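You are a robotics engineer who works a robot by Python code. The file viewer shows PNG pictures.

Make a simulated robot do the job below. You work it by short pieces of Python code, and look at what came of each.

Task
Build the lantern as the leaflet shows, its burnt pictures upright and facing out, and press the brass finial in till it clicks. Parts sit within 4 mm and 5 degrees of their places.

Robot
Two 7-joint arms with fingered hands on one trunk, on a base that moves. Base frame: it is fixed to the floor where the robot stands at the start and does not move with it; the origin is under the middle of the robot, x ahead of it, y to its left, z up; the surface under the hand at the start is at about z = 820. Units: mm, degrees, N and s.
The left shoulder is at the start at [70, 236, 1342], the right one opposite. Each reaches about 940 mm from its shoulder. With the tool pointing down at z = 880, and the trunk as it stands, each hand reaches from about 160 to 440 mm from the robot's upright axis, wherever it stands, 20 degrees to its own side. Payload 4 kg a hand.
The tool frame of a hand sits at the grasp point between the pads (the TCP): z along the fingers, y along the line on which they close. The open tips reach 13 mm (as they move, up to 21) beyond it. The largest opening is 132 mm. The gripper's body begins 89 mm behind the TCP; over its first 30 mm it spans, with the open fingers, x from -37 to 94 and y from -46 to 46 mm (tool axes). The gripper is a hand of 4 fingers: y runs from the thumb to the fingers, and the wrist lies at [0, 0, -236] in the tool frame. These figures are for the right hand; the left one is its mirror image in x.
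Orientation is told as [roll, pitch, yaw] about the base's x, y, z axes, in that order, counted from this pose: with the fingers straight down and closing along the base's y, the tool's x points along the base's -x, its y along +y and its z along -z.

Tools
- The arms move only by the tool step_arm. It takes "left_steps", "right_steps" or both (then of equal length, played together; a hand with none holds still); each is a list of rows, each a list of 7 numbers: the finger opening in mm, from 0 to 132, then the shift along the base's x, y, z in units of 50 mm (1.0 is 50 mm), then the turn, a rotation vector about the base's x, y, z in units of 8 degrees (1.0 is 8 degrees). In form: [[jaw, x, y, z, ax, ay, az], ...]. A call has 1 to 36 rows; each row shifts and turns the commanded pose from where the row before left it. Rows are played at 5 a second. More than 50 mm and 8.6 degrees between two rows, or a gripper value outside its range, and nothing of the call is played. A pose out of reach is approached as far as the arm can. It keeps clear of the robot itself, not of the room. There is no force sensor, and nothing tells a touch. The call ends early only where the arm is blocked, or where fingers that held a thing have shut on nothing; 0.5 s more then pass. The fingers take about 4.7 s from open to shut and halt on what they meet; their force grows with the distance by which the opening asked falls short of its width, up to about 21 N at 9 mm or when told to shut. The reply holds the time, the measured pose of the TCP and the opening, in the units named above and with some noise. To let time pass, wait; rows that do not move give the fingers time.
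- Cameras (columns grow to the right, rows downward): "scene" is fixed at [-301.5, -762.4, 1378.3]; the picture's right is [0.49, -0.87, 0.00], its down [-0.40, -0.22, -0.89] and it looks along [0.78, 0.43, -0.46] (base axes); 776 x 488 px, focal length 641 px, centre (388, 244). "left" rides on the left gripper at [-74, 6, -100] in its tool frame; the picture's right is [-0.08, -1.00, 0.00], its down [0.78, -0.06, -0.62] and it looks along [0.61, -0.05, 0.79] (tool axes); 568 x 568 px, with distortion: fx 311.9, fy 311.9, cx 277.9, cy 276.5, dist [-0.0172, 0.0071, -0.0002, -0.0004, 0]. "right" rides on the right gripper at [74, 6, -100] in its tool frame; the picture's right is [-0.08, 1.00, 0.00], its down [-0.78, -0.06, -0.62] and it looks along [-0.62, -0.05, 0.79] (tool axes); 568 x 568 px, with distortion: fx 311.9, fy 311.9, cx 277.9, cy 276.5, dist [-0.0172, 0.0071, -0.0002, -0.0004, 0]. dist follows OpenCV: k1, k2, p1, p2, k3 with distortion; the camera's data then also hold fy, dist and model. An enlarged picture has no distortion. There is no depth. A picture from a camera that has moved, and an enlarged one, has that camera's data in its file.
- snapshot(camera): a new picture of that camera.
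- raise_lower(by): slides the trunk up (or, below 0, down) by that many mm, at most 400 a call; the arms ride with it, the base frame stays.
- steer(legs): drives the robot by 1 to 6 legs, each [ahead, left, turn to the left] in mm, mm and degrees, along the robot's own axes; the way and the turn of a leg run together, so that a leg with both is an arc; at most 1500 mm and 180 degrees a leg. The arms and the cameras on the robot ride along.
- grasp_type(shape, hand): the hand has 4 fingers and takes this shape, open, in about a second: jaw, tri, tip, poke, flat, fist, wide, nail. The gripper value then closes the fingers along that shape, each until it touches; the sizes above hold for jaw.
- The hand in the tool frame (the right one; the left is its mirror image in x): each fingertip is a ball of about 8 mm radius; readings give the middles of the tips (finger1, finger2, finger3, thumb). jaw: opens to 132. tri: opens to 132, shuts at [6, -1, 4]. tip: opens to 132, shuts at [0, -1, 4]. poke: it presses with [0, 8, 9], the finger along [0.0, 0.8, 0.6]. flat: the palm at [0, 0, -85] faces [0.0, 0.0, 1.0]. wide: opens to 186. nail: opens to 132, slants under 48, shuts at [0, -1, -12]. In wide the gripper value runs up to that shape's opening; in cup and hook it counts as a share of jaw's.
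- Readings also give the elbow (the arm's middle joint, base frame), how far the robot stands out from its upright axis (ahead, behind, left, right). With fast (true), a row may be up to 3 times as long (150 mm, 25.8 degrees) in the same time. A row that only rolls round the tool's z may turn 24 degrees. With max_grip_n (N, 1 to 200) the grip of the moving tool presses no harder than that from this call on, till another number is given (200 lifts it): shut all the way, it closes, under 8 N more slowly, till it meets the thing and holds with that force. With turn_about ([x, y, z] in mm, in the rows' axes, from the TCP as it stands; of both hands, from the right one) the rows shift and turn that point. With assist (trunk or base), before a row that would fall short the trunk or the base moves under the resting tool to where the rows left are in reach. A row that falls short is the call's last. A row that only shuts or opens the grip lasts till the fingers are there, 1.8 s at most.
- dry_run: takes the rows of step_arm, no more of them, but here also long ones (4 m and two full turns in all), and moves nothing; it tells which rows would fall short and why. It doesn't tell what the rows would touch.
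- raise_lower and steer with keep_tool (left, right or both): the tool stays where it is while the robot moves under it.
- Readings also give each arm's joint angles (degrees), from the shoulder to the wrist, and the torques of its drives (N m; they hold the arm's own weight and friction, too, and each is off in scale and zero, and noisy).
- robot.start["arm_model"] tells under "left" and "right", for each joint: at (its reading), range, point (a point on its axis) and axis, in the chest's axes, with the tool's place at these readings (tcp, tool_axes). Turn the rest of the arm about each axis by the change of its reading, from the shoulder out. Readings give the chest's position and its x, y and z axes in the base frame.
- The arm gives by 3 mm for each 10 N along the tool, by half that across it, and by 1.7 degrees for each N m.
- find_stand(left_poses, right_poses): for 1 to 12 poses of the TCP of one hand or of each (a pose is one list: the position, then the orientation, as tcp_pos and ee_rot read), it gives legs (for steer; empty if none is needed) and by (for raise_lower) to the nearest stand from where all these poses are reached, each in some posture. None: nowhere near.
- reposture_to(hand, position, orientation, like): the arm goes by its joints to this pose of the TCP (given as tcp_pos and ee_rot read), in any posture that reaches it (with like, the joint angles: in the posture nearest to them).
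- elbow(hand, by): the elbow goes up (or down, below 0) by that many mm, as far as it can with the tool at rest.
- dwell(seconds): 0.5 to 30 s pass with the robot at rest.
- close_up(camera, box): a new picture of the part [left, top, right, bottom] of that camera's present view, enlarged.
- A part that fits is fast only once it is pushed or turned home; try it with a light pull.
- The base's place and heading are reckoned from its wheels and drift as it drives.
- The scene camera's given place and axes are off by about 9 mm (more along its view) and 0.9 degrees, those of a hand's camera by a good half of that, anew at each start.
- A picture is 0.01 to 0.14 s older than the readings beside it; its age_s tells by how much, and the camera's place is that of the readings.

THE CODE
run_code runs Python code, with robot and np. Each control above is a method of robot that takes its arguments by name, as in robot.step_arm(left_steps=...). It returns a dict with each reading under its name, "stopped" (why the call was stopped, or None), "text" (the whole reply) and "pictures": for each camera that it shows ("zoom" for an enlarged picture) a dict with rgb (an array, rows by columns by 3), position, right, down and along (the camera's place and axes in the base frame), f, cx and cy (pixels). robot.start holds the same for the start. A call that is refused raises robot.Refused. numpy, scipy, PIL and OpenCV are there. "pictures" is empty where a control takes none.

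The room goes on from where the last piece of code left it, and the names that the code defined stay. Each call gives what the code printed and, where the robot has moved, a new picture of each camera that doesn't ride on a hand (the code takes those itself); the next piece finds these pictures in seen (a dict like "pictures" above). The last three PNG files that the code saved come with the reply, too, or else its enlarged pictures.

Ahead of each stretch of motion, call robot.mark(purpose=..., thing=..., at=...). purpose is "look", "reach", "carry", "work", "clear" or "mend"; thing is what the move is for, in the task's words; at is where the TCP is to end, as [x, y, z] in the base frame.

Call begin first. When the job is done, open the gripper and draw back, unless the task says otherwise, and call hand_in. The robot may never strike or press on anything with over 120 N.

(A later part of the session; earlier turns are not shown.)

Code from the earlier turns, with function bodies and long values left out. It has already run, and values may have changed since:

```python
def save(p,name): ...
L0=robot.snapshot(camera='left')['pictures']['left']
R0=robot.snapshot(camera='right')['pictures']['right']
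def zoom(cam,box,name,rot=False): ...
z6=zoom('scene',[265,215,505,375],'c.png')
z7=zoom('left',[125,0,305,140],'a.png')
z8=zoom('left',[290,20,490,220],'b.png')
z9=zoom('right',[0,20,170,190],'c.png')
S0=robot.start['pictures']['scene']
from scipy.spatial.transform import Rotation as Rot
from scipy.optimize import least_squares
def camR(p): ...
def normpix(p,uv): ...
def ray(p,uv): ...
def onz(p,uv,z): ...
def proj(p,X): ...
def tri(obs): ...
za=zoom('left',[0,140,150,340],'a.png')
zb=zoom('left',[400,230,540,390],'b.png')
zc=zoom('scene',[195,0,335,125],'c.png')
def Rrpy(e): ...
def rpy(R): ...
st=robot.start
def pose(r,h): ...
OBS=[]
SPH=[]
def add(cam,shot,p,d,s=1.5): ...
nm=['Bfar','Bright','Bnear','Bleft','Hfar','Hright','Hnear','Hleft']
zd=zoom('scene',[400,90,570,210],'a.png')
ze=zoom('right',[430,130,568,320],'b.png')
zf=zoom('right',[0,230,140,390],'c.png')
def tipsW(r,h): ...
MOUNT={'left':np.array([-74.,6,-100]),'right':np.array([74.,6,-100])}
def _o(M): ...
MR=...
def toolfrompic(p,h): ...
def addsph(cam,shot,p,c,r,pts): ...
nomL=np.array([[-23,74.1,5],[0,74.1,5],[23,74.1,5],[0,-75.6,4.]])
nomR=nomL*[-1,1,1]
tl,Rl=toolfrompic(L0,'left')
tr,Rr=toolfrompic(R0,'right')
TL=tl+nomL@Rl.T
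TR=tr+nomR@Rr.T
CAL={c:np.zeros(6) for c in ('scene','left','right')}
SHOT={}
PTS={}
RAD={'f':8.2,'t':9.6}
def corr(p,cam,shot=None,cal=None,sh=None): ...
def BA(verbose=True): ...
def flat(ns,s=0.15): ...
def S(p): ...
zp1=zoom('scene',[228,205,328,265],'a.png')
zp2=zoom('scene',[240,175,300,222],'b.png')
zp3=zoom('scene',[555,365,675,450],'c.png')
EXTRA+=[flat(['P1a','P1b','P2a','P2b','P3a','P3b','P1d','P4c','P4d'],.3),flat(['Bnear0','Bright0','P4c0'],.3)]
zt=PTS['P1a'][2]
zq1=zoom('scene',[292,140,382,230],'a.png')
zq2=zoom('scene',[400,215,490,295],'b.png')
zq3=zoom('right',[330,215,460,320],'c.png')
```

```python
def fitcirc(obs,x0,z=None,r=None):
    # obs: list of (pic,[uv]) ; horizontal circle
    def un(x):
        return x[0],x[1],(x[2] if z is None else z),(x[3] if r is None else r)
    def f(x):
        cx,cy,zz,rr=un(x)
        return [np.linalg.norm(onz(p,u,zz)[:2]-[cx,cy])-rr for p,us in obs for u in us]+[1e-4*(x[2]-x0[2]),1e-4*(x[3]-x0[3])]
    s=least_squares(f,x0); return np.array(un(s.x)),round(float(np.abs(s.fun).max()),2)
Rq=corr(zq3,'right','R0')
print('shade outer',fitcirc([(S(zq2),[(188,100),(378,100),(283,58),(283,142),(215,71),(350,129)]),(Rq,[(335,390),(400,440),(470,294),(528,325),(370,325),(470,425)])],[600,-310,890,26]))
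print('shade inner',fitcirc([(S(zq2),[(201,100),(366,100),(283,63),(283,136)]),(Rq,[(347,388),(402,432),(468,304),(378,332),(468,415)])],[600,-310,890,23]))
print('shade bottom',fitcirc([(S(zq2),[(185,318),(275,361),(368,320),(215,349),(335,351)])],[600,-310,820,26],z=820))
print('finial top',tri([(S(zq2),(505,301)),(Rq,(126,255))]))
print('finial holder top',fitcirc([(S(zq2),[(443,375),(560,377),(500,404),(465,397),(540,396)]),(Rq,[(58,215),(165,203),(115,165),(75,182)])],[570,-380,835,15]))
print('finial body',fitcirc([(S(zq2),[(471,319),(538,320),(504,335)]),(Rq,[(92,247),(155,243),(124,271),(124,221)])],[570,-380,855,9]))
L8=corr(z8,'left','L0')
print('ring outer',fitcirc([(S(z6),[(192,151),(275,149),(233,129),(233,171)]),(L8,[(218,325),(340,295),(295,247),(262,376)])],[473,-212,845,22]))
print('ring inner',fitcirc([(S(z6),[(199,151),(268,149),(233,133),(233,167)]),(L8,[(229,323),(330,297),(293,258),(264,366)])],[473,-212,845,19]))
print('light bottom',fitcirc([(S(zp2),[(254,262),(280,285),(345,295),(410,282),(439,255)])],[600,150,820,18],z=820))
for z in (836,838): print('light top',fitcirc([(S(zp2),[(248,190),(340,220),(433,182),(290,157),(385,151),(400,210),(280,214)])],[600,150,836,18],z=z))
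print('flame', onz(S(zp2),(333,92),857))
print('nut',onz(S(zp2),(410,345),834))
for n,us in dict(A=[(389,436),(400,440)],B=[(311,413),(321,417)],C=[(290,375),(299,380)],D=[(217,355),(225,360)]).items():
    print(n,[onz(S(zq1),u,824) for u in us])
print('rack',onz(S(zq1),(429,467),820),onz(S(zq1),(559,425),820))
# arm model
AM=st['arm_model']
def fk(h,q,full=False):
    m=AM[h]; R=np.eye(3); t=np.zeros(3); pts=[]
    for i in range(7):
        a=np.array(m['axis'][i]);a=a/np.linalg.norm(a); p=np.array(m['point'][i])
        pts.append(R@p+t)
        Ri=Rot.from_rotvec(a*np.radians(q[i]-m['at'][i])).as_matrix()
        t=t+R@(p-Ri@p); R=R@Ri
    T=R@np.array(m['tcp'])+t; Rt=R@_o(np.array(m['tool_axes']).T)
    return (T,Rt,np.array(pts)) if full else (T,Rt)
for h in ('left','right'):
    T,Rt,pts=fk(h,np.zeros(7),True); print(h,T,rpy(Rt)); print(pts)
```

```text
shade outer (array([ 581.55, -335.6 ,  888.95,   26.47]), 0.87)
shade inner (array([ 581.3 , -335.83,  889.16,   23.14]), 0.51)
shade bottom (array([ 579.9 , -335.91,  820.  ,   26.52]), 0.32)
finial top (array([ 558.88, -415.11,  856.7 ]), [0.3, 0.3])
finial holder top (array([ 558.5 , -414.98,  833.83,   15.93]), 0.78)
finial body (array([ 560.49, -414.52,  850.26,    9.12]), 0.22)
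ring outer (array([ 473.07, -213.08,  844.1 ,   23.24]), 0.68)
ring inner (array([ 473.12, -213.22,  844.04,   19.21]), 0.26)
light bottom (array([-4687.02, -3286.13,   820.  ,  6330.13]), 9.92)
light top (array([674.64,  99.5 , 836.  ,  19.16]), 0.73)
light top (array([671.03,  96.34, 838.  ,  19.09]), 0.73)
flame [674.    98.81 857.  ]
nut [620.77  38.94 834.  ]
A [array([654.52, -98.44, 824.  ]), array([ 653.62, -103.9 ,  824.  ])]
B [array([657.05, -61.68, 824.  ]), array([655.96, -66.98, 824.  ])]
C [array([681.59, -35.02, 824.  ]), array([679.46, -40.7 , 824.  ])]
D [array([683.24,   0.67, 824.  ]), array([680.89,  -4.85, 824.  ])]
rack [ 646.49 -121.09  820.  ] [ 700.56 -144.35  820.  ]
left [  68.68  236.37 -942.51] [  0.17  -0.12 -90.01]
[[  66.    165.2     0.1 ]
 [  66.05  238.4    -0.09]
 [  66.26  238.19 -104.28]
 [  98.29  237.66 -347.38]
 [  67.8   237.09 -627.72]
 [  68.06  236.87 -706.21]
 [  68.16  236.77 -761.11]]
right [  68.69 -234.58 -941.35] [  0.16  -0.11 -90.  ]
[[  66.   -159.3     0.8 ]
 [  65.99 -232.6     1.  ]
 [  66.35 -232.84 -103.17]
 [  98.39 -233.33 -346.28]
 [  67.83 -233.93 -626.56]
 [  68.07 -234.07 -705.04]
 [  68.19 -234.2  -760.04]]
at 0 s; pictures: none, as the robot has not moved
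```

```python
Z=np.array([0,0,1.])
def az(d): return np.array([np.cos(np.radians(d)),np.sin(np.radians(d)),0])
def Rz(d): return Rot.from_euler('z',d,degrees=True).as_matrix()
def postR(T,U,al):
    Sd=np.cross(T,U); z=-U*np.cos(np.radians(al))+T*np.sin(np.radians(al)); y=-Sd
    return np.c_[np.cross(y,z),y,z]
def jac(h,q):
    m=AM[h]; R=np.eye(3); t=np.zeros(3); P=[];A=[]
    for i in range(7):
        a=np.array(m['axis'][i]);a=a/np.linalg.norm(a); p=np.array(m['point'][i])
        P.append(R@p+t);A.append(R@a)
        th=np.radians(q[i]-m['at'][i]);K=np.array([[0,-a[2],a[1]],[a[2],0,-a[0]],[-a[1],a[0],0]])
        Ri=np.eye(3)+np.sin(th)*K+(1-np.cos(th))*K@K
        t=t+R@(p-Ri@p); R=R@Ri
    T=R@np.array(m['tcp'])+t; Rt=R@np.array(m['tool_axes']).T
    P=np.array(P);A=np.array(A)
    return T,Rt,np.r_[np.cross(A,T-P).T/300,A.T],P
def ik(h,T,R,q0,stand,n=60,w=0.15):
    Rb=Rz(stand[2]); Tc=Rb.T@(np.array(T)-[stand[0],stand[1],stand[3]]); Rc=Rb.T@R
    rg=np.array(AM[h]['range']); mid=rg.mean(1); half=(rg[:,1]-rg[:,0])/2; q=np.array(q0,float)
    for it in range(n):
        t,r,J,P=jac(h,q); e=np.r_[(Tc-t)/300,Rot.from_matrix(Rc@r.T).as_rotvec()]
        Ji=J.T@np.linalg.inv(J@J.T+1e-3*np.eye(6)); u=(q-mid)/half
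        dq=Ji@e-(np.eye(7)-Ji@J)@(u**5)*w*(it<n-5)
        dq*=min(1,0.4/np.abs(dq).max()); q=np.clip(q+np.degrees(dq),rg[:,0],rg[:,1])
    t,r,J,P=jac(h,q); err=np.linalg.norm(Tc-t)+300*np.linalg.norm(Rot.from_matrix(Rc@r.T).as_rotvec())
    return q,err,Rb@P[3]+[stand[0],stand[1],stand[3]]
C=np.array([473.3,-212.6,839.3]); ya=-12.8; a_=az(ya); b_=az(ya+90)
H=dict(left=C-40*a_+52*b_,near=C-40*a_-52*b_,right=C+40*a_-52*b_,far=C+40*a_+52*b_)
poses=[('left','light',[674,99,837],Rrpy([0,0,-22])),('left','lightP',C+[0,0,18],Rrpy([0,0,-22])),
('left','P1',[505,-65,832],postR(az(-20),Z,45)),('left','Hright',H['right']+[0,0,85],postR(-Z,-a_,45)),
('left','Hnear',H['near']+[0,0,85],postR(-Z,b_,45)),('left','Hleft',H['left']+[0,0,85],postR(-Z,a_,45)),
('left','panel',[725,-20,930],Rrpy([0,0,-22])),('left','panelUp',C+[0,0,250],Rrpy([0,0,-22])),
('right','shade',[580,-336,875],Rrpy([0,0,0])),('right','P4',[348,-745,832],postR(az(69.5),Z,40)),('right','Hfar',H['far']+[0,0,105],postR(-Z,-b_,40)),
('right','panelA',[690,-115,930],Rrpy([0,0,-22])),('right','roof',[410,-431,868],Rrpy([0,0,-22]))]
for stand in ([0,0,0,1342],[60,-150,-22,1342],[100,-190,-22,1342],[40,-150,-30,1342]):
    print(stand)
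    for h,n,T,R in poses:
        q,e,el=ik(h,T,R,AM[h]['at'],stand); print('  ',h,n,np.round(q),round(e,1),np.round(el))
```

```text
[0, 0, 0, 1342]
   left light [  80.   -9. -147.   27.  -47.   40. -144.] 2.5 [ 397.  167. 1259.]
   left lightP [  76.  -23. -116.   35.  -70.    8. -130.] 165.0 [ 363.   77. 1257.]
   left P1 [  74.    7. -127.   98.  -23.  -60. -132.] 0.0 [ 396.  258. 1230.]
   left Hright [ 52. -16. -88.  71. -34. -77.  23.] 0.0 [ 322.  110. 1143.]
   left Hnear [ 63.   3. -89.  78. -46.   0. -38.] 0.0 [ 378.  226. 1187.]
   left Hleft [  82.  -23. -147.   27.    2.   97.  -63.] 176.2 [ 372.   87. 1272.]
   left panel [  83.  -23. -147.    5.   -7.   77.  -98.] 376.1 [ 374.   87. 1280.]
   left panelUp [ 116.  -23. -117.   61.  -65.   39. -110.] 75.7 [ 349.   77. 1466.]
   right shade [-66. 147.  24.  82. -33.  20.  56.] 151.8 [ 350. -411. 1439.]
   right P4 [ 30.  60. -99.   2.  -0.  95. -54.] 82.2 [ 163. -517. 1166.]
   right Hfar [-66. 136.  18. 101.  17.  23. 164.] 102.2 [ 311. -469. 1421.]
   right panelA [-66. 147.  43.  68. -47.  27.  87.] 406.6 [ 352. -404. 1447.]
   right roof [-62. 128.  11. 107. -32.   2.  66.] 0.0 [ 273. -503. 1419.]
[60, -150, -22, 1342]
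   left light [  79.   63. -110.   85.  -60.   -3. -157.] 0.0 [ 487.  254. 1295.]
   left lightP [  82.   24. -113.  108.  -67.  -15.  -98.] 0.0 [ 554.   32. 1284.]
   left P1 [  76.   14. -147.  123.  -84.  -87.  -31.] 114.0 [ 537.  -15. 1236.]
   left Hright [ 108.  -23. -147.  119.  -66.  -34. -172.] 224.6 [ 438. -209. 1413.]
   left Hnear [ 50.  57. -85. 125. -34. -12. -36.] 0.0 [ 468.  238. 1207.]
   left Hleft [  91.   21. -127.   87.  -69.   46. -111.] 0.0 [ 558.   15. 1330.]
   left panel [  95.   47. -117.   81.  -67.    7. -145.] 0.0 [ 538.  166. 1348.]
   left panelUp [ 120.   26. -113.  125.  -67.   17.  -83.] 0.0 [ 524.   55. 1495.]
   right shade [-66. 147.  52.  93. -48.   7.  65.] 470.6 [ 236. -653. 1451.]
   right P4 [-66. 126.  16.  65.  15.  57. -40.] 387.5 [ 120. -723. 1402.]
   right Hfar [-66. 147.  44. 108.   6.   6. 168.] 378.4 [ 235. -656. 1447.]
   right panelA [-66. 147.  64.  87. -54.   9. 104.] 764.0 [ 237. -651. 1456.]
   right roof [-66. 147.  42. 114. -44.  -5.  86.] 230.7 [ 235. -657. 1446.]
[100, -190, -22, 1342]
   left light [  73.   72. -105.   93.  -60.   -7. -160.] 0.0 [ 490.  256. 1295.]
   left lightP [  80.   29. -115.  118.  -68.  -21.  -93.] 0.0 [ 593.   20. 1277.]
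   left P1 [  68.   30. -147.  126.  -81.  -99.  -49.] 7.0 [ 567.   50. 1202.]
   left Hright [  98.  -23. -143.  125.  -84.  -38. -172.] 125.6 [ 483. -253. 1361.]
   left Hnear [ 44.  64. -85. 132. -30. -15. -40.] 0.0 [ 481.  236. 1216.]
   left Hleft [  89.   30. -123.   99.  -69.   38. -107.] 0.0 [ 598.   30. 1321.]
   left panel [  94.   57. -114.   92.  -69.    1. -145.] 0.0 [ 553.  181. 1343.]
   left panelUp [ 121.   30. -111.  136.  -68.   15.  -76.] 0.0 [ 561.   44. 1496.]
   right shade [-66. 147.  54. 101. -50.   2.  73.] 471.4 [ 276. -693. 1452.]
   right P4 [-66. 124.   7.  78.  14.  50. -44.] 241.5 [ 146. -768. 1396.]
   right Hfar [-66. 147.  45. 116.   6.  -3. 169.] 398.4 [ 275. -696. 1447.]
   right panelA [-66. 147.  66.  93. -56.   6. 111.] 771.9 [ 277. -690. 1457.]
   right roof [-66. 147.  44. 122. -46. -11.  94.] 254.5 [ 275. -696. 1447.]
[40, -150, -30, 1342]
   left light [  73.   74. -105.   86.  -59.   -3. -160.] 0.0 [ 482.  245. 1297.]
   left lightP [  80.   36. -111.  112.  -67.  -17.  -98.] 0.0 [ 560.   33. 1280.]
   left P1 [  73.   26. -147.  124.  -84.  -91.  -32.] 86.3 [ 544.   -7. 1226.]
   left Hright [ 110.  -23. -147.  123.  -62.  -33. -172.] 185.5 [ 404. -259. 1423.]
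   left Hnear [ 48.  68. -85. 127. -28. -10. -36.] 0.0 [ 476.  230. 1235.]
   left Hleft [  91.   33. -125.   90.  -71.   43. -112.] 0.0 [ 565.   17. 1327.]
   left panel [  93.   59. -114.   82.  -69.    4. -148.] 0.0 [ 535.  166. 1341.]
   left panelUp [ 121.   37. -115.  129.  -71.   16.  -83.] 0.0 [ 534.   56. 1483.]
   right shade [-66. 147.  56.  91. -50.   6.  64.] 586.1 [ 145. -672. 1452.]
   right P4 [-66. 136.  16.  66.  14.  57. -37.] 345.2 [  78. -710. 1421.]
   right Hfar [-66. 147.  49. 105.   2.  10. 167.] 478.8 [ 144. -674. 1449.]
   right panelA [-66. 147.  66.  89. -55.   7. 105.] 873.0 [ 145. -670. 1458.]
   right roof [-66. 147.  48. 108. -47.  -2.  82.] 331.1 [ 144. -674. 1449.]
at 0 s; pictures: none, as the robot has not moved
```

```python
def margin(h,q):
    rg=np.array(AM[h]['range']); return np.minimum(q-rg[:,0],rg[:,1]-q).min()
def bestik(h,T,R,stand):
    best=None
    for q7 in (-110,0,110):
        q,e,el=ik(h,T,R,[50,40,-90,90,-30,0,q7],stand,n=40)
        sc=margin(h,q)-e
        if best is None or sc>best[0]: best=(sc,q,e,el)
    return best[1:]
for stand in ([30,-120,-20,1342],[0,-150,-22,1300],[20,-170,-15,1342]):
    print(stand)
    for h,n,T,R in poses:
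        q,e,el=bestik(h,T,R,stand); print('  ',h,n,np.round(q),round(e,1),np.round(el))
```

```text
[30, -120, -20, 1342]
   left light [  83.   52. -118.   77.  -57.    3. -155.] 0.0 [ 481.  242. 1301.]
   left lightP [  83.   17. -114.   98.  -65.   -9. -103.] 0.0 [ 516.   39. 1291.]
   left P1 [ -2.  50. -62. 121.  40. -53. 127.] 0.0 [ 265.  313. 1097.]
   left Hright [ 36.  22. -72. 113. -38. -96.  26.] 0.0 [ 398.  106. 1076.]
   left Hnear [ 45.  48. -72. 116. -45. -11. -37.] 0.0 [ 431.  240. 1169.]
   left Hleft [  92.    9. -133.   73.  -68.   56. -116.] 0.0 [ 511.   -7. 1335.]
   left panel [  95.   35. -122.   68.  -64.   14. -146.] 0.0 [ 517.  143. 1353.]
   left panelUp [ 119.   19. -114.  114.  -67.   20.  -89.] 0.0 [ 487.   61. 1494.]
   right shade [  82.    1. -110.   56.  -69.    5.   37.] 0.0 [ 343. -457. 1287.]
   right P4 [  68.   46. -125.   30.  -41.   72.  -84.] 0.0 [ 152. -660. 1230.]
   right Hfar [ 53.  23. -69.  88. -56.   2. 131.] 0.0 [ 231. -556. 1154.]
   right panelA [ 63. -23. -16.  17.   1. -84. -48.] 268.0 [ 339. -327. 1225.]
   right roof [  82.   34. -109.  102.  -68.  -11.   69.] 0.0 [ 236. -624. 1291.]
[0, -150, -22, 1300]
   left light [  89.   56. -120.   74.  -61.    7. -160.] 0.0 [ 453.  219. 1282.]
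   left lightP [  90.   26. -114.  104.  -67.   -6. -104.] 0.0 [ 499.   43. 1286.]
   left P1 [ -1.  63. -57. 128.  29. -55. 142.] 0.0 [ 274.  316. 1116.]
   left Hright [ 50.  32. -94. 121.  34. -97. -24.] 0.0 [ 430.  102. 1099.]
   left Hnear [ 50.  57. -71. 120. -46.  -4. -33.] 0.0 [ 412.  237. 1169.]
   left Hleft [  99.   15. -137.   77.  -70.   60. -120.] 0.0 [ 492.  -17. 1331.]
   left panel [ 101.   38. -126.   65.  -66.   20. -151.] 0.0 [ 490.  119. 1335.]
   left panelUp [ 125.   27. -116.  115.  -69.   25.  -95.] 0.0 [ 452.   68. 1474.]
   right shade [  86.  -12. -115.   42.  -71.   15.   35.] 0.0 [ 319. -425. 1267.]
   right P4 [  75.   46. -118.   39.  -55.   62.  -89.] 0.0 [ 116. -699. 1221.]
   right Hfar [ 59.  14. -69.  82. -58.   3. 134.] 0.0 [ 232. -556. 1134.]
   right panelA [  95.  -22. -147.   25.   -1.   65.  131.] 302.8 [ 322. -372. 1301.]
   right roof [  90.   25. -112.   99.  -68.   -3.   74.] 0.0 [ 234. -623. 1289.]
[20, -170, -15, 1342]
   left light [  86.   46. -124.   68.  -55.   10. -160.] 0.0 [ 456.  198. 1305.]
   left lightP [  84.   19. -114.   99.  -65.  -10. -108.] 0.0 [ 491.   41. 1293.]
   left P1 [ -2.  55. -56. 121.  25. -49. 137.] 0.0 [ 224.  301. 1121.]
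   left Hright [ 37.  26. -74. 116. -38. -91.  25.] 0.0 [ 376.  109. 1088.]
   left Hnear [ 47.  49. -73. 115. -46.  -5. -41.] 0.0 [ 391.  230. 1180.]
   left Hleft [  93.    6. -138.   71.  -68.   59. -123.] 0.0 [ 486.  -33. 1341.]
   left panel [  95.   29. -127.   61.  -62.   20. -152.] 0.0 [ 489.  104. 1354.]
   left panelUp [ 119.   21. -114.  115.  -67.   19.  -95.] 0.0 [ 459.   61. 1493.]
   right shade [  82.    2. -110.   59.  -69.    4.   44.] 0.0 [ 360. -484. 1288.]
   right P4 [  65.   62. -108.   53.  -47.   53.  -85.] 0.0 [ 110. -738. 1256.]
   right Hfar [ 50.  22. -66.  89. -55.  -4. 134.] 0.0 [ 250. -581. 1138.]
   right panelA [ 69. -23. -15.   4.  -0. -78. -43.] 292.3 [ 357. -353. 1259.]
   right roof [  82.   33. -110.  105.  -68.  -13.   78.] 0.0 [ 271. -651. 1290.]
at 0 s; pictures: none, as the robot has not moved
```

```python
print('legs',onz(S(S0),(325,370),0),onz(S(S0),(208,425),0),'cabinet',onz(L0,(303,367),0),onz(L0,(373,394),0))
robot.mark(purpose='reach',thing='tea light',at=[674,99,837])
r=robot.steer(legs=[[0,-160,-18]],keep_tool='left'); print(r['text'])
r=robot.grasp_type(shape='tip',hand='left'); print(r['text']); last=r
L1=robot.snapshot(camera='left')['pictures']['left']; save(L1,'l.png')
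R1=robot.snapshot(camera='right')['pictures']['right']; save(R1,'r.png')
```

```text
legs [1082.18  271.44    0.  ] [694.24 432.62   0.  ] cabinet [-1106.46  -370.39     0.  ] [-1378.83  -899.05     0.  ]
t: 3.9
left_tcp_pos: [477.4, -88.9, 1103.8]
left_ee_rot: [0.1, -0.2, -0.1]
left_finger_gap: 131.7
left_shape: jaw
left_fingertips: [[-23.0, 73.4, 4.8], [-0.1, 74.1, 5.2], [23.3, 74.0, 5.0], [1.0, -75.4, 4.1]]
left_joint angles: [134.4, 38.5, -133.5, 122.4, -61.6, 21.3, -85.8]
left_joint torques: [14.99, -2.37, 5.28, -2.51, -0.04, 0.09, 0.16]
left_elbow: [384.6, 165.8, 1528.8]
right_tcp_pos: [192.4, -754.9, 1085.7]
right_ee_rot: [0.1, 0.1, -17.9]
right_finger_gap: 132.1
right_shape: jaw
right_fingertips: [[23.0, 74.2, 5.0], [0.3, 74.0, 5.2], [-23.1, 74.3, 4.8], [-0.3, -75.7, 3.7]]
right_joint angles: [-7.9, 124.4, -11.3, 116.0, -56.5, 22.0, 31.6]
right_joint torques: [11.65, 13.73, 5.63, -3.12, 0.12, 0.25, 0.06]
right_elbow: [-63.6, -695.3, 1526.5]
trunk travel left (down, up): [-821.0, 119.0]
robot x, y, heading: [-26.0, -156.9, -18.1]
stands out: [552.0, 288.0, 514.0, 605.0]
chest position: [-20.4, -159.0, 1342.3]
chest axes: [[0.9514, -0.308, -0.0028], [0.308, 0.9514, 0.0004], [0.0025, -0.0012, 1.0]]
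t: 4.8
left_tcp_pos: [476.5, -88.3, 1104.1]
left_ee_rot: [0.1, -0.2, -0.1]
left_finger_gap: 131.8
left_shape: tip
left_fingertips: [[-23.4, 94.4, -4.7], [-0.1, 74.1, 5.2], [23.5, 94.2, -5.5], [0.4, -76.1, 2.6]]
left_joint angles: [134.4, 38.4, -133.5, 122.4, -61.6, 21.4, -85.8]
left_joint torques: [15.18, -2.48, 4.69, -2.69, -0.05, -0.01, 0.07]
left_elbow: [384.6, 165.8, 1528.8]
right_tcp_pos: [192.2, -755.4, 1085.4]
right_ee_rot: [0.1, 0.1, -17.9]
right_finger_gap: 132.1
right_shape: jaw
right_fingertips: [[23.0, 74.2, 5.0], [0.3, 74.0, 5.2], [-23.1, 74.3, 4.8], [-0.3, -75.7, 3.7]]
right_joint angles: [-7.9, 124.4, -11.3, 116.0, -56.5, 22.0, 31.6]
right_joint torques: [11.64, 13.62, 5.96, -2.73, 0.12, 0.27, 0.11]
right_elbow: [-63.6, -695.3, 1526.5]
trunk travel left (down, up): [-821.0, 119.0]
robot x, y, heading: [-26.0, -156.8, -18.1]
stands out: [552.0, 288.0, 513.0, 606.0]
chest position: [-20.7, -159.5, 1342.3]
chest axes: [[0.9514, -0.308, -0.0027], [0.308, 0.9514, 0.0009], [0.0023, -0.0017, 1.0]]
at 5 s; pictures: scene, l.png, r.png
```

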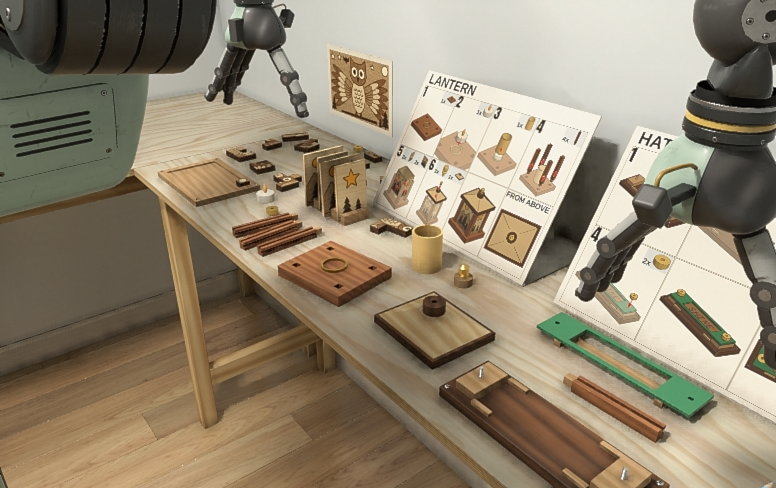

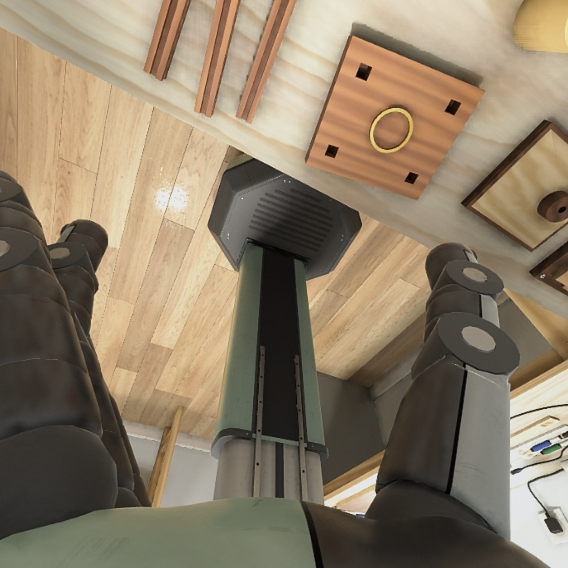

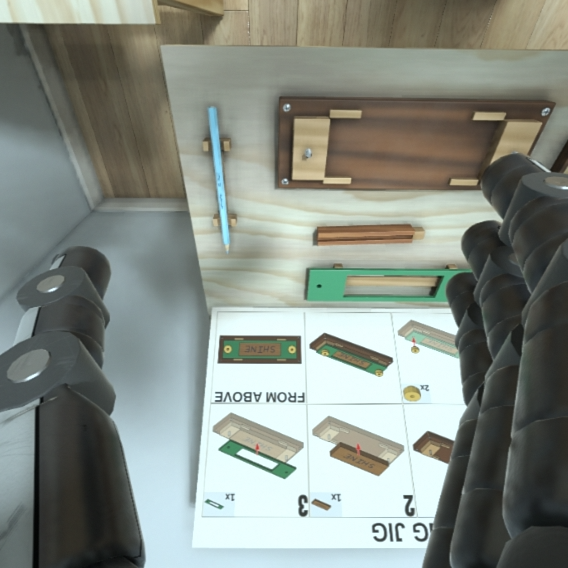

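```python
zoom('scene',[400,85,520,175],'a.png')
zoom('scene',[375,140,475,235],'b.png')
zoom('scene',[500,110,600,205],'c.png')
for stand in ([-21,-159,-18,1342],[45,-181,-18,1342]):
    print(stand)
    for h,n,T,R in poses:
        q,e,el=bestik(h,T,R,stand); print('  ',h,n,np.round(q),round(e,1),np.round(el))
```

```text
[-21, -159, -18, 1342]
   left light [  85.   43. -127.   59.  -53.   16. -161.] 0.0 [ 440.  170. 1302.]
   left lightP [  84.   21. -114.   93.  -65.   -7. -113.] 0.0 [ 461.   40. 1295.]
   left P1 [ -5.  53. -46. 118.  16. -49. 141.] 0.0 [ 198.  297. 1112.]
   left Hright [ 44.  28. -92. 112.  43. -87. -38.] 0.0 [ 368.  106. 1108.]
   left Hnear [ 49.  50. -73. 110. -46.  -1. -41.] 0.0 [ 374.  224. 1188.]
   left Hleft [  94.    3. -147.   63.  -65.   68. -126.] 6.2 [ 447.  -60. 1340.]
   left panel [  94.   26. -131.   48.  -61.   28. -156.] 0.0 [ 464.   69. 1342.]
   left panelUp [ 118.   23. -117.  108.  -68.   20. -101.] 0.0 [ 432.   60. 1487.]
   right shade [ 64. -12. -38.  20. -73. -60.  -9.] 0.0 [ 295. -413. 1218.]
   right P4 [  68.   46. -116.   33.  -49.   64.  -86.] 0.0 [ 126. -692. 1232.]
   right Hfar [ 55.  15. -68.  76. -56.   2. 129.] 0.0 [ 227. -548. 1158.]
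   right panelA [ 56. -23. -20.  30.   0. -91. -45.] 259.0 [ 279. -348. 1189.]
   right roof [  83.   26. -109.   94.  -68.   -8.   71.] 0.0 [ 235. -622. 1292.]
[45, -181, -18, 1342]
   left light [  84.   56. -119.   78.  -57.    3. -161.] 0.0 [ 469.  220. 1304.]
   left lightP [  83.   25. -114.  107.  -66.  -14. -104.] 0.0 [ 526.   38. 1288.]
   left P1 [ -3.  61. -65. 124.  38. -47. 135.] 0.0 [ 275.  298. 1146.]
   left Hright [ 36.  31. -77. 122. -31. -95.  24.] 0.0 [ 411.  108. 1093.]
   left Hnear [ 43.  56. -72. 122. -43.  -8. -40.] 0.0 [ 413.  235. 1187.]
   left Hleft [  93.   17. -131.   82.  -69.   50. -117.] 0.0 [ 529.   -6. 1339.]
   left panel [  96.   41. -122.   73.  -64.   12. -150.] 0.0 [ 512.  135. 1355.]
   left panelUp [ 120.   26. -114.  123.  -68.   17.  -89.] 0.0 [ 494.   59. 1493.]
   right shade [  83.   -0. -110.   63.  -69.    3.   47.] 0.0 [ 372. -499. 1289.]
   right P4 [  65.   63. -106.   59.  -48.   49.  -85.] 0.0 [ 102. -754. 1258.]
   right Hfar [ 49.  20. -67.  92. -55.  -6. 134.] 0.0 [ 257. -588. 1130.]
   right panelA [  88.  -23. -147.   23.   -4.   63.  130.] 275.7 [ 379. -375. 1304.]
   right roof [  82.   30. -111.  108.  -68.  -14.   81.] 0.0 [ 286. -660. 1290.]
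at 5 s; pictures: a.png, b.png, c.png
```

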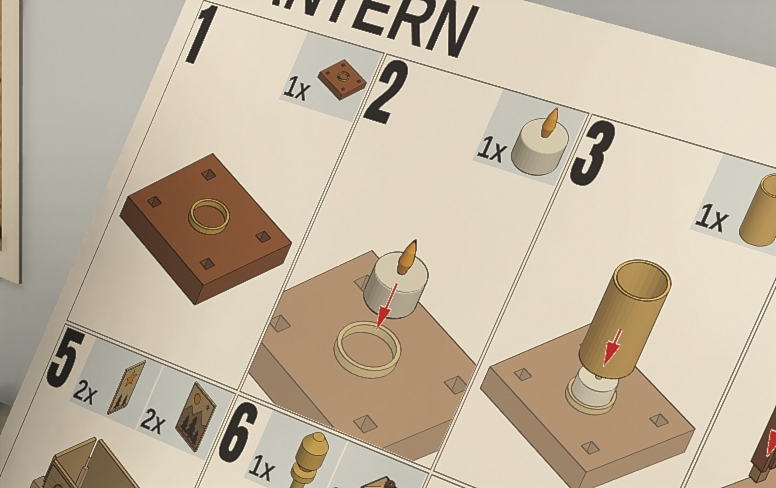

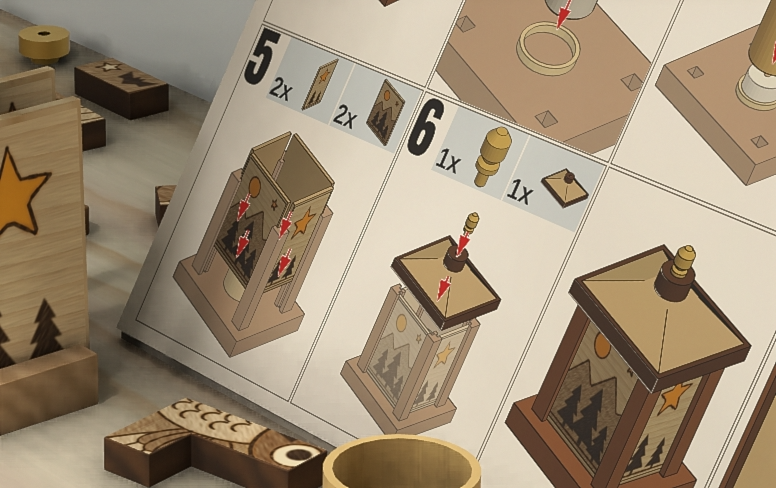

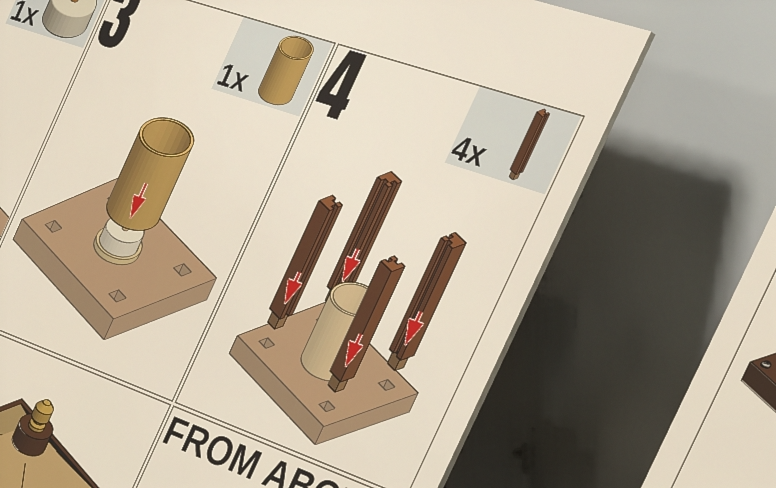

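```python
r=robot.steer(legs=[[65,0,0]]); print(r['text']); last=r
L2=robot.snapshot(camera='left')['pictures']['left']; save(L2,'l.png')
R2=robot.snapshot(camera='right')['pictures']['right']; save(R2,'r.png')
zoom('scene',[215,0,355,125],'c.png');
```

```text
t: 6.5
left_tcp_pos: [541.8, -109.4, 1103.7]
left_ee_rot: [0.2, -0.1, -0.1]
left_finger_gap: 131.8
left_shape: tip
left_fingertips: [[-23.5, 103.0, -12.9], [-0.1, 74.1, 5.2], [23.7, 100.3, -10.3], [-1.0, -75.2, 4.1]]
left_joint angles: [134.4, 38.5, -133.5, 122.5, -61.6, 21.4, -85.8]
left_joint torques: [15.5, -1.61, 5.16, -3.08, -0.2, -0.06, 0.14]
left_elbow: [448.6, 144.3, 1526.0]
right_tcp_pos: [256.7, -776.0, 1084.8]
right_ee_rot: [0.1, 0.3, -18.0]
right_finger_gap: 132.1
right_shape: jaw
right_fingertips: [[23.0, 74.2, 5.0], [0.3, 74.0, 5.2], [-23.1, 74.3, 4.8], [-0.3, -75.7, 3.7]]
right_joint angles: [-7.8, 124.4, -11.4, 116.1, -56.6, 22.0, 31.6]
right_joint torques: [11.77, 13.37, 5.88, -2.71, -0.01, 0.2, 0.07]
right_elbow: [-2.6, -716.9, 1528.7]
trunk travel left (down, up): [-821.0, 119.0]
robot x, y, heading: [39.9, -175.3, -18.0]
stands out: [554.0, 288.0, 514.0, 606.0]
chest position: [44.9, -180.8, 1341.4]
chest axes: [[0.9514, -0.3078, -0.0049], [0.3079, 0.9514, 0.001], [0.0043, -0.0024, 1.0]]
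at 6 s; pictures: scene, l.png, r.png, c.png
```

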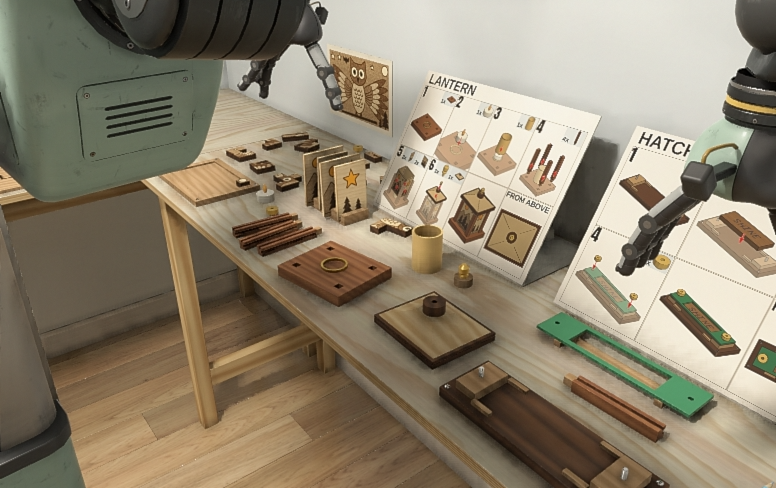

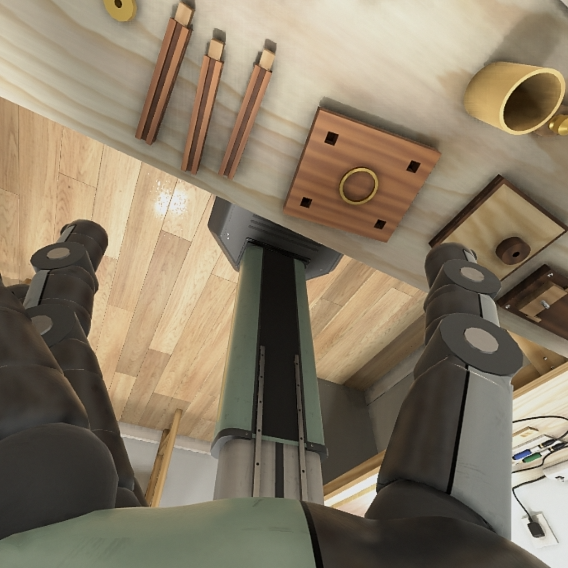

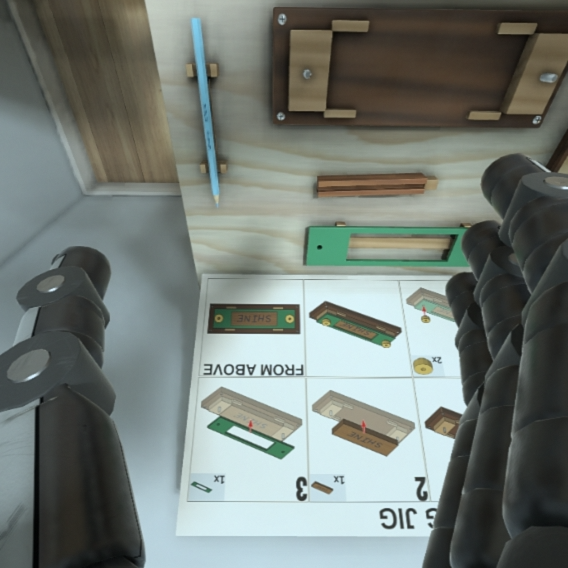

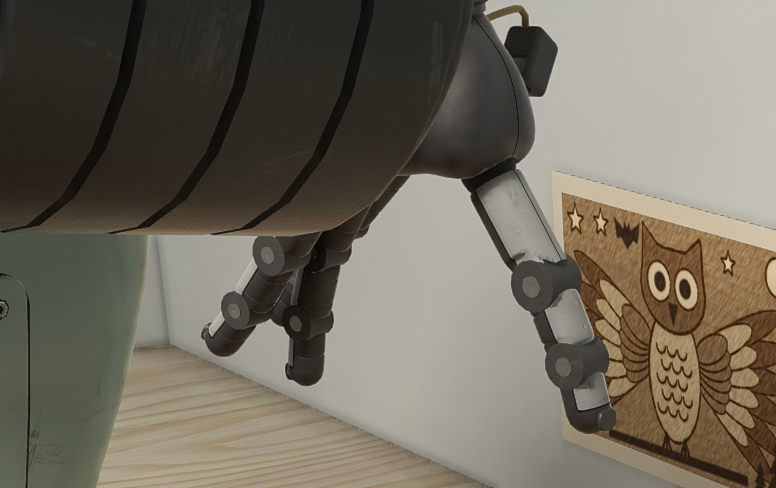

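```python
y1=zoom('left',[275,95,450,255],'a.png')
y2=zoom('left',[115,0,295,185],'b.png')
y3=zoom('right',[305,115,450,260],'c.png')
for n in nm: print(n,proj(corr(y1,'left'),PTS[n])[0])
for n in ['P1a','P1b','P2a','P2b','P3a','P3b','P1d']: print(n,proj(corr(y2,'left'),PTS[n])[0])
for n in ['P4c','P4d','P4c0']: print(n,proj(corr(y3,'right'),PTS[n])[0])
```

```text
Bfar [132.77  65.77]
Bright [530.79 206.58]
Bnear [353.41 498.13]
Bleft [ 18.59 401.76]
Hfar [171.64 159.55]
Hright [438.64 250.81]
Hnear [330.53 438.63]
Hleft [ 91.68 367.97]
P1a [316.07 528.67]
P1b [358.4  546.89]
P2a [201.88 515.17]
P2b [248.15 532.19]
P3a [ 60.3  413.89]
P3b [108.93 439.97]
P1d [477.32 218.12]
P4c [482.33 244.85]
P4d [466.51 305.49]
P4c0 [460.2  223.46]
at 6 s; pictures: a.png, b.png, c.png
```

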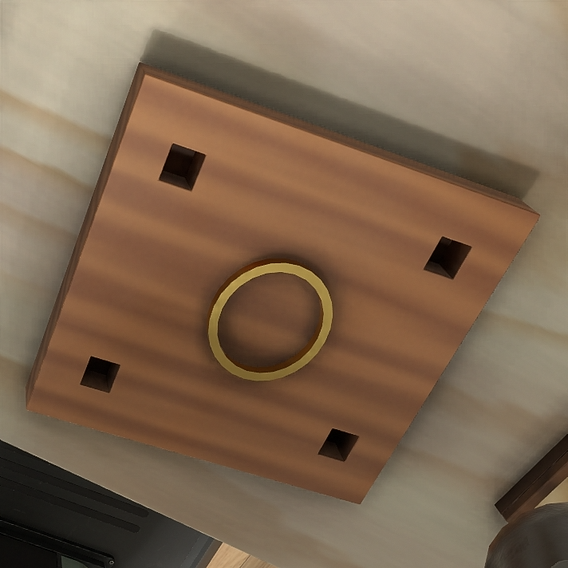

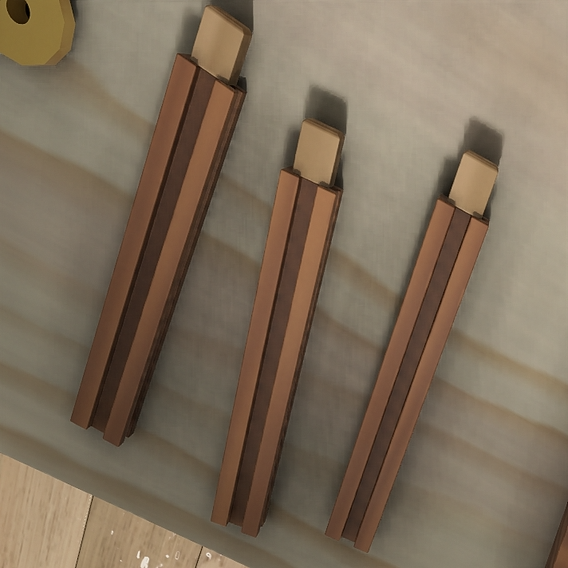

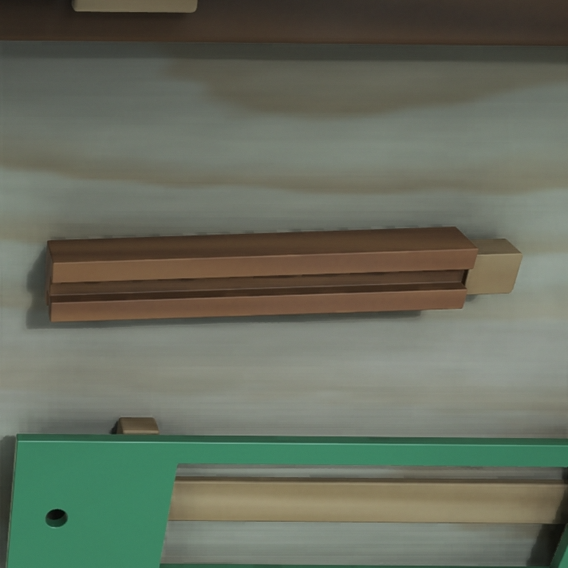

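```python
add('left','L2',y1,dict(Bfar=(143,73),Bright=(540,215),Bnear=(360,504),Bleft=(27,408),Hfar=(182,166.5),Hright=(448,258),Hnear=(338.5,445),Hleft=(100,374.5)))
add('left','L2',y2,dict(P1a=(325,534),P1b=(367,552),P2a=(211,520),P2b=(257,537),P3a=(70,420),P3b=(118,446),P1d=(488,225),P1c=(437,199),P2c=(281,169),P2d=(337,194),P3c=(177,54),P3d=(236,90)),2)
add('scene','S',zp1,dict(P1c=(647,177),P2c=(496,129),P2d=(536,149),P3c=(466,68),P3d=(497,90)),2)
add('right','R2',y3,dict(P4c=(478,248),P4d=(462,308),P4c0=(456,226),P4a=(53,261),P4b=(50,321),P4a0=(47,240)),2)
add('scene','S',zp3,dict(P4a=(636,386),P4b=(682,344),P4a0=(622,447)),2)
EXTRA[:]=[flat(nm),flat(['Rleft','Rfar','Rright','Rnear']),flat(['P%d%s'%(i,c) for i in (1,2,3,4) for c in 'abcd'],.3),flat(['Bnear0','Bright0','P4c0','P4a0'],.3)]
G=np.zeros(3); PRE={'S','L0','R0'}
def corr(p,cam,shot=None):
    if cam=='scene': shot='S'
    c=CAL[cam]+SHOT.get(shot,0)
    R=camR(p); q=dict(p); o=p['position']+R@c[:3]; R2=R@Rot.from_rotvec(np.radians(c[3:])).as_matrix()
    if shot in PRE:
        Rg=Rz(G[2]); o=Rg.T@(o-[G[0],G[1],0]); R2=Rg.T@R2
    q['position']=o; q['right'],q['down'],q['along']=R2.T; return q
def BA(show=()):
    cams=list(CAL); shots=sorted({o[1] for o in OBS if o[0]!='scene'}); names=sorted({o[3] for o in OBS})
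    names=[n for n in names if len({o[1] for o in OBS if o[3]==n})>1]
    for n in names:
        if n not in PTS: PTS[n]=tri([(corr(o[2],o[0],o[1]),o[4]) for o in OBS if o[3]==n])[0]
    x0=np.r_[np.concatenate([CAL[c] for c in cams]),np.zeros(6*len(shots)),np.concatenate([PTS[n] for n in names]),G,RAD['f'],RAD['t']]
    pre=[o for o in OBS if o[3] in names]
    O=np.array([o[2]['position'] for o in pre]);RR=np.array([camR(o[2]) for o in pre]);V=np.array([normpix(o[2],o[4]) for o in pre]);SG=np.array([o[5]/o[2]['f'] for o in pre])
    ci=np.array([cams.index(o[0]) for o in pre]);si=np.array([shots.index(o[1]) if o[1] in shots else len(shots) for o in pre]);pi=np.array([names.index(o[3]) for o in pre]);isp=np.array([o[1] in PRE for o in pre])
    O2=np.array([o[2]['position'] for o in SPH]);R2=np.array([camR(o[2]) for o in SPH]);V2=np.array([np.r_[normpix(o[2],o[5]),1] for o in SPH]);V2/=np.linalg.norm(V2,axis=1)[:,None]
    c2=np.array([cams.index(o[0]) for o in SPH]);C2=np.array([o[3] for o in SPH]);isf=np.array([o[4]=='f' for o in SPH]);post=np.array([o[1]=='post' for o in SPH]);s2=np.array([1. if o[0]=='scene' else .8 for o in SPH])
    def un(x):
        k=18+6*len(shots); return x[:18].reshape(3,6),x[18:k].reshape(-1,6),x[k:-5].reshape(-1,3),x[-5:-2],x[-2:]
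    def f(x):
        cal,sh,P,g,rad=un(x); Rg=Rz(g[2]); tg=np.r_[g[:2],0]
        c=cal[ci]+np.r_[sh,np.zeros((1,6))][si]; X=P[pi]; X=np.where(isp[:,None],X@Rg.T+tg,X)
        Y=Rot.from_rotvec(np.radians(c[:,3:])).inv().apply(np.einsum('ni,nij->nj',X-O,RR)-c[:,:3])
        res=[((Y[:,:2]/Y[:,2:]-V)/SG[:,None]).ravel()]
        c=cal[c2]; X=np.where(post[:,None],C2@Rg.T+tg,C2)
        Y=Rot.from_rotvec(np.radians(c[:,3:])).inv().apply(np.einsum('ni,nij->nj',X-O2,R2)-c[:,:3])
        res.append((np.linalg.norm(np.cross(Y,V2),axis=1)-np.where(isf,rad[0],rad[1]))/s2)
        res.append((cal/np.array([[6,6,12,.6,.6,.6],[3,3,7,.4,.4,.4],[3,3,7,.4,.4,.4]])).ravel())
        res.append((sh/np.array([.5,.5,.5,.07,.07,.07])).ravel()); res.append((rad-[8.2,9.6])/.3); res.append(g/[10,10,1])
        Pd=dict(zip(names,P))
        for e in EXTRA: res.append(e(Pd))
        return np.concatenate(res)
    s=least_squares(f,x0,loss='soft_l1',f_scale=2,x_scale='jac')
    cal,sh,P,g,rad=un(s.x); CAL.update(zip(cams,cal)); SHOT.update(zip(shots,sh)); PTS.update(zip(names,P)); RAD.update(f=rad[0],t=rad[1]); G[:]=g
    print('cost',round(s.cost,1),'n',len(s.fun),rad,'G',g)
    for c in cams: print(c,CAL[c])
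    for k in shots: print(k,SHOT[k])
    for n in names:
        if show=='all' or n in show: print(n,PTS[n])
    rr=s.fun[:2*len(pre)].reshape(-1,2)
    print([(p[1],p[3],np.round(r_,1).tolist()) for p,r_ in zip(pre,rr) if np.abs(r_).max()>2])
BA('all')
Y1=corr(y1,'left','L2'); zb_=PTS['Hfar'][2]
Q=np.array([onz(Y1,u,zb_) for u in [(171,143),(206,154),(193,190),(159,179)]]); print('hole',np.linalg.norm(Q-np.roll(Q,1,0),axis=1))
Y2=corr(y2,'left','L2')
Q=np.array([onz(Y2,u,PTS['P1a'][2]-3) for u in [(462,155),(498,172),(481,215),(448,199)]]); print('tenon',np.linalg.norm(Q-np.roll(Q,1,0),axis=1))
Q=np.array([onz(Y2,u,PTS['P1a'][2]) for u in [(437,199),(454,207),(472,216),(488,225)]]); print('groove',np.linalg.norm(np.diff(Q,axis=0),axis=1))
for z in (835,836,837): print('light top',fitcirc([(S(zp2),[(248,190),(340,220),(433,182),(290,157),(385,151),(400,210),(280,214)])],[670,100,836,18],z=z))
print('light bottom',fitcirc([(S(zp2),[(254,262),(280,285),(345,295),(410,282),(439,255)])],[674,100,820,18],z=820.5))
```

```text
cost 16.9 n 326 [8.18 9.56] G [0.58 2.31 0.06]
scene [-5.39  1.83 -4.47 -0.33 -0.22  0.04]
left [ 2.49  2.62  0.93 -0.52  0.2   0.14]
right [-0.31 -0.02 13.86 -0.48 -0.31  0.07]
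L0 [ 0.18  0.61 -0.07 -0.06  0.02  0.04]
L2 [-0.14 -0.32  0.11  0.04 -0.01 -0.03]
R0 [ 0.3   0.31  0.12 -0.04  0.02  0.03]
R2 [-0.2  -0.19  0.08  0.02 -0.03 -0.02]
Bfar [ 550.28 -156.23  840.02]
Bleft [ 428.48 -129.12  840.05]
Bnear [ 394.42 -275.03  840.02]
Bnear0 [ 394.27 -275.16  821.41]
Bright [ 516.88 -302.53  840.05]
Bright0 [ 516.58 -302.99  821.41]
Hfar [ 522.94 -173.94  840.05]
Hleft [ 444.98 -156.27  840.05]
Hnear [ 421.64 -257.57  840.04]
Hright [ 499.49 -275.54  840.05]
K [ 409.49 -433.6   872.31]
P1a [472.21 -47.22 838.08]
P1b [466.15 -63.57 838.05]
P1c [584.46 -88.08 838.  ]
P1d [ 578.56 -104.4   838.14]
P2a [474.22  -3.27 838.02]
P2b [468.83 -20.54 838.03]
P2c [588.51 -38.65 838.02]
P2d [583.21 -55.48 838.13]
P3a [507.57  43.49 838.05]
P3b [499.72  27.57 838.06]
P3c [614.18  -9.75 838.06]
P3d [606.86 -25.78 838.11]
P4a [ 332.08 -760.77  838.07]
P4a0 [ 332.2  -761.02  821.39]
P4b [ 349.11 -767.09  838.09]
P4c [ 374.23 -649.09  838.08]
P4c0 [ 374.06 -649.15  821.33]
P4d [ 391.07 -655.29  838.09]
Rfar [ 486.15 -397.45  834.43]
Rleft [ 389.39 -351.11  834.45]
Rnear [ 332.93 -469.64  834.46]
Rright [ 429.55 -515.89  834.43]
[]
hole [11.94 12.73 12.11 12.67]
tenon [12.47 12.14 12.73 11.43]
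groove [5.78 6.23 5.69]
light top (array([677.17,  98.97, 835.  ,  19.22]), 0.73)
light top (array([675.36,  97.39, 836.  ,  19.19]), 0.73)
light top (array([673.54,  95.81, 837.  ,  19.15]), 0.73)
light bottom (array([673.17,  95.54, 820.5 ,  19.07]), 0.73)
at 6 s; pictures: none, as the robot has not moved
```

```python
from scipy.spatial.transform import Slerp
from scipy.ndimage import uniform_filter1d
def cur(h):
    t,R=pose(last,h); p=robot.snapshot(camera=h)['pictures'][h]; t2,R2_=toolfrompic(p,h)
    return (t+t2)/2,Rot.from_matrix([R,R2_]).mean().as_matrix()
CMD={}
def sync(h,gap):
    t,R=cur(h); CMD[h]=[t,R,gap]
def plan(h,wps,start=None,blend=2.0,w=7.5):
    # wps: (pos,R,gap,speed mm/row)
    t,R,g=start or CMD[h]; ts=[0.];P=[np.array(t,float)];Rs=[R];gs=[g]
    for wp in wps:
        p=np.array(wp[0],float) if wp[0] is not None else P[-1]; Rn=wp[1] if wp[1] is not None else Rs[-1]
        gn=wp[2] if wp[2] is not None else gs[-1]; v=wp[3] if len(wp)>3 else 35
        d=max(np.linalg.norm(p-P[-1])/v,np.degrees(Rot.from_matrix(Rn@Rs[-1].T).magnitude())/w,wp[4] if len(wp)>4 else 0.05)
        ts.append(ts[-1]+d);P.append(p);Rs.append(Rn);gs.append(gn)
    T=ts[-1]; b=min(blend,T); n=max(1,int(np.ceil(T+b-1e-6))); k=40
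    tt=np.arange(-b*k,(T+b)*k+1)/k; tc=np.clip(tt,0,T); P=np.array(P)
    X=np.c_[[np.interp(tc,ts,P[:,i]) for i in range(3)]].T; Q=Slerp(ts,Rot.from_matrix(Rs))(tc).as_quat()
    for i in range(1,len(Q)):
        if Q[i]@Q[i-1]<0: Q[i]*=-1
    wn=max(1,int(b*k)|1); X=uniform_filter1d(X,wn,axis=0,mode='nearest');Q=uniform_filter1d(Q,wn,axis=0,mode='nearest')
    s=np.linspace(-b/2,T+b/2,n+1); Xs=np.c_[[np.interp(s,tt,X[:,i]) for i in range(3)]].T; Qs=np.c_[[np.interp(s,tt,Q[:,i]) for i in range(4)]].T
    Ms=Rot.from_quat(Qs).as_matrix(); Xs[0],Xs[-1],Ms[0],Ms[-1]=P[0],P[-1],Rs[0],Rs[-1]
    rows=[]
    for i in range(n):
        seg=min(len(ts)-1,max(1,np.searchsorted(ts,s[i],side='right')))
        if i==n-1: seg=len(ts)-1
        rows.append([float(gs[seg])]+list(map(float,(Xs[i+1]-Xs[i])/50))+list(map(float,np.degrees(Rot.from_matrix(Ms[i+1]@Ms[i].T).as_rotvec())/8)))
    return rows,[P[-1],Rs[-1],gs[-1]]
def brief(r,hs):
    if r['stopped']: print('STOPPED',r['stopped'])
    known=set(st.keys())
    for k in r:
        if k not in known: print(k,':',r[k])
    for h in hs: print(h,'t',r['t'],r[h+'_tcp_pos'],r[h+'_ee_rot'],'gap',r[h+'_finger_gap'],'tips',r[h+'_fingertips'],'q',r[h+'_joint angles'],'tau',r[h+'_joint torques'],'elbow',r[h+'_elbow'],'chest',r['chest position'])
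def go(left=None,right=None,dry=False,blend=2.0,w=7.5,check=True,**kw):
    global last
    A={};E={}
    for h,wps in (('left',left),('right',right)):
        if wps: A[h],E[h]=plan(h,wps,blend=blend,w=w)
    n=max(len(v) for v in A.values())
    for h in A: A[h]+=[[A[h][-1][0],0,0,0,0,0,0]]*(n-len(A[h]))
    args={h+'_steps':A[h] for h in A}
    if dry or (check and n>5):
        d=robot.dry_run(**args)
        if dry or 'every row is in reach' not in d['text']:
            print(n,'rows;',d['text'])
            if not dry: raise RuntimeError('not in reach')
            return d
    r=robot.step_arm(**args,**kw); last=r
    for h in A:
        CMD[h]=E[h]; t,R=pose(r,h); print(h,n,'rows; off by',t-E[h][0],np.degrees(Rot.from_matrix(R@E[h][1].T).as_rotvec()))
    brief(r,A)
    if r['stopped']: raise RuntimeError(r['stopped'])
    return r
def grip(h,g,n=1,**kw):
    global last
    last=robot.step_arm(**{h+'_steps':[[g,0,0,0,0,0,0]]*n},**kw); CMD[h][2]=g; brief(last,[h]); return last
def snap(h,name=None):
    p=robot.snapshot(camera=h)['pictures'][h]
    if name: save(p,name)
    return p
def zoomat(cam,X,rad,name):
    p=corr(snap(cam),cam); uv=proj(p,X)[0]; d=(np.array(X)-p['position'])@p['along']; k=rad*p['f']/d
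    Hh,W=p['rgb'].shape[:2]; kx=k*W/Hh
    return zoom(cam,[float(max(0,uv[0]-kx)),float(max(0,uv[1]-k)),float(min(W,uv[0]+kx)),float(min(Hh,uv[1]+k))],name)
sync('left',132); sync('right',132)
print('tray',onz(S(zp2),(288,160),820),onz(S(zp2),(0,235),820),'piece on tray',onz(S(zp2),(105,55),838),'eye piece',onz(S(zp2),(513,180),820),onz(S(zp2),(452,152),820))
RLT=Rrpy([0,0,60])
go(left=[([660,60,1030],Rrpy([0,0,50]),58),([674,96,930],RLT,58)],dry=True);
```

```text
tray [709.23 141.34 820.  ] [647.74 168.28 820.  ] piece on tray [703.18 184.84 838.  ] eye piece [724.03  91.92 820.  ] [730.01 113.09 820.  ]
12 rows; every row is in reach
left fingertips at the last pose, as now bent (base frame): [[594.0, 170.0, 943.0], [607.0, 135.0, 925.0], [573.0, 128.0, 940.0], [737.0, 60.0, 926.0]]
at 6 s; pictures: scene
```

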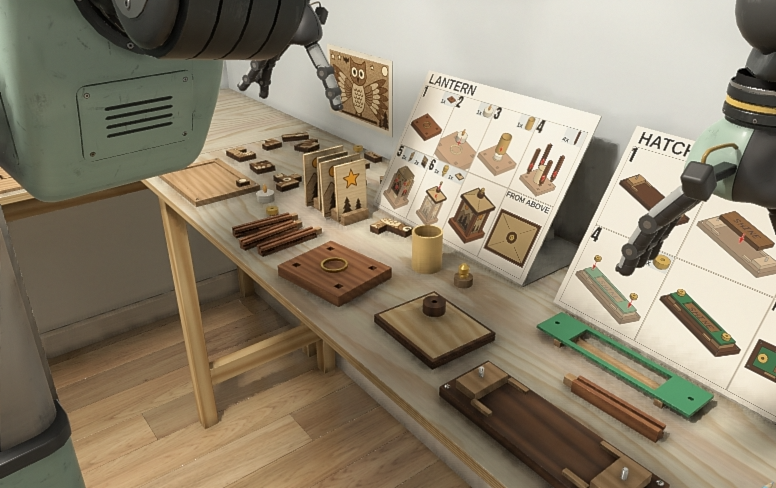

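```python
RLT=Rrpy([0,0,55])
go(left=[([655,70,1030],Rrpy([0,0,48]),58),([674,96,925],RLT,58)])
L3=snap('left','l.png')
y4=zoomat('left',[674,96,832],40,'a.png')
```

```text
left 12 rows; off by [-2.8  2.2  1.9] [-0.05  0.28  0.2 ]
left joints allow a turn about the tool's z of : [90.0, -260.0]
left t 9.8 [671.2, 98.2, 926.9] [0.2, 0.2, 55.2] gap 57.8 tips [[-22.9, 100.9, -10.7], [0.2, 36.1, 5.0], [23.1, 103.5, -11.8], [0.1, -38.7, 4.7]] q [98.3, 60.1, -122.9, 86.3, -64.6, 5.8, -80.7] tau [17.03, -0.48, 4.99, -0.55, -0.18, 0.06, 0.18] elbow [450.8, 237.8, 1357.4] chest [41.3, -178.3, 1346.0]
at 10 s; pictures: scene, l.png, a.png
```

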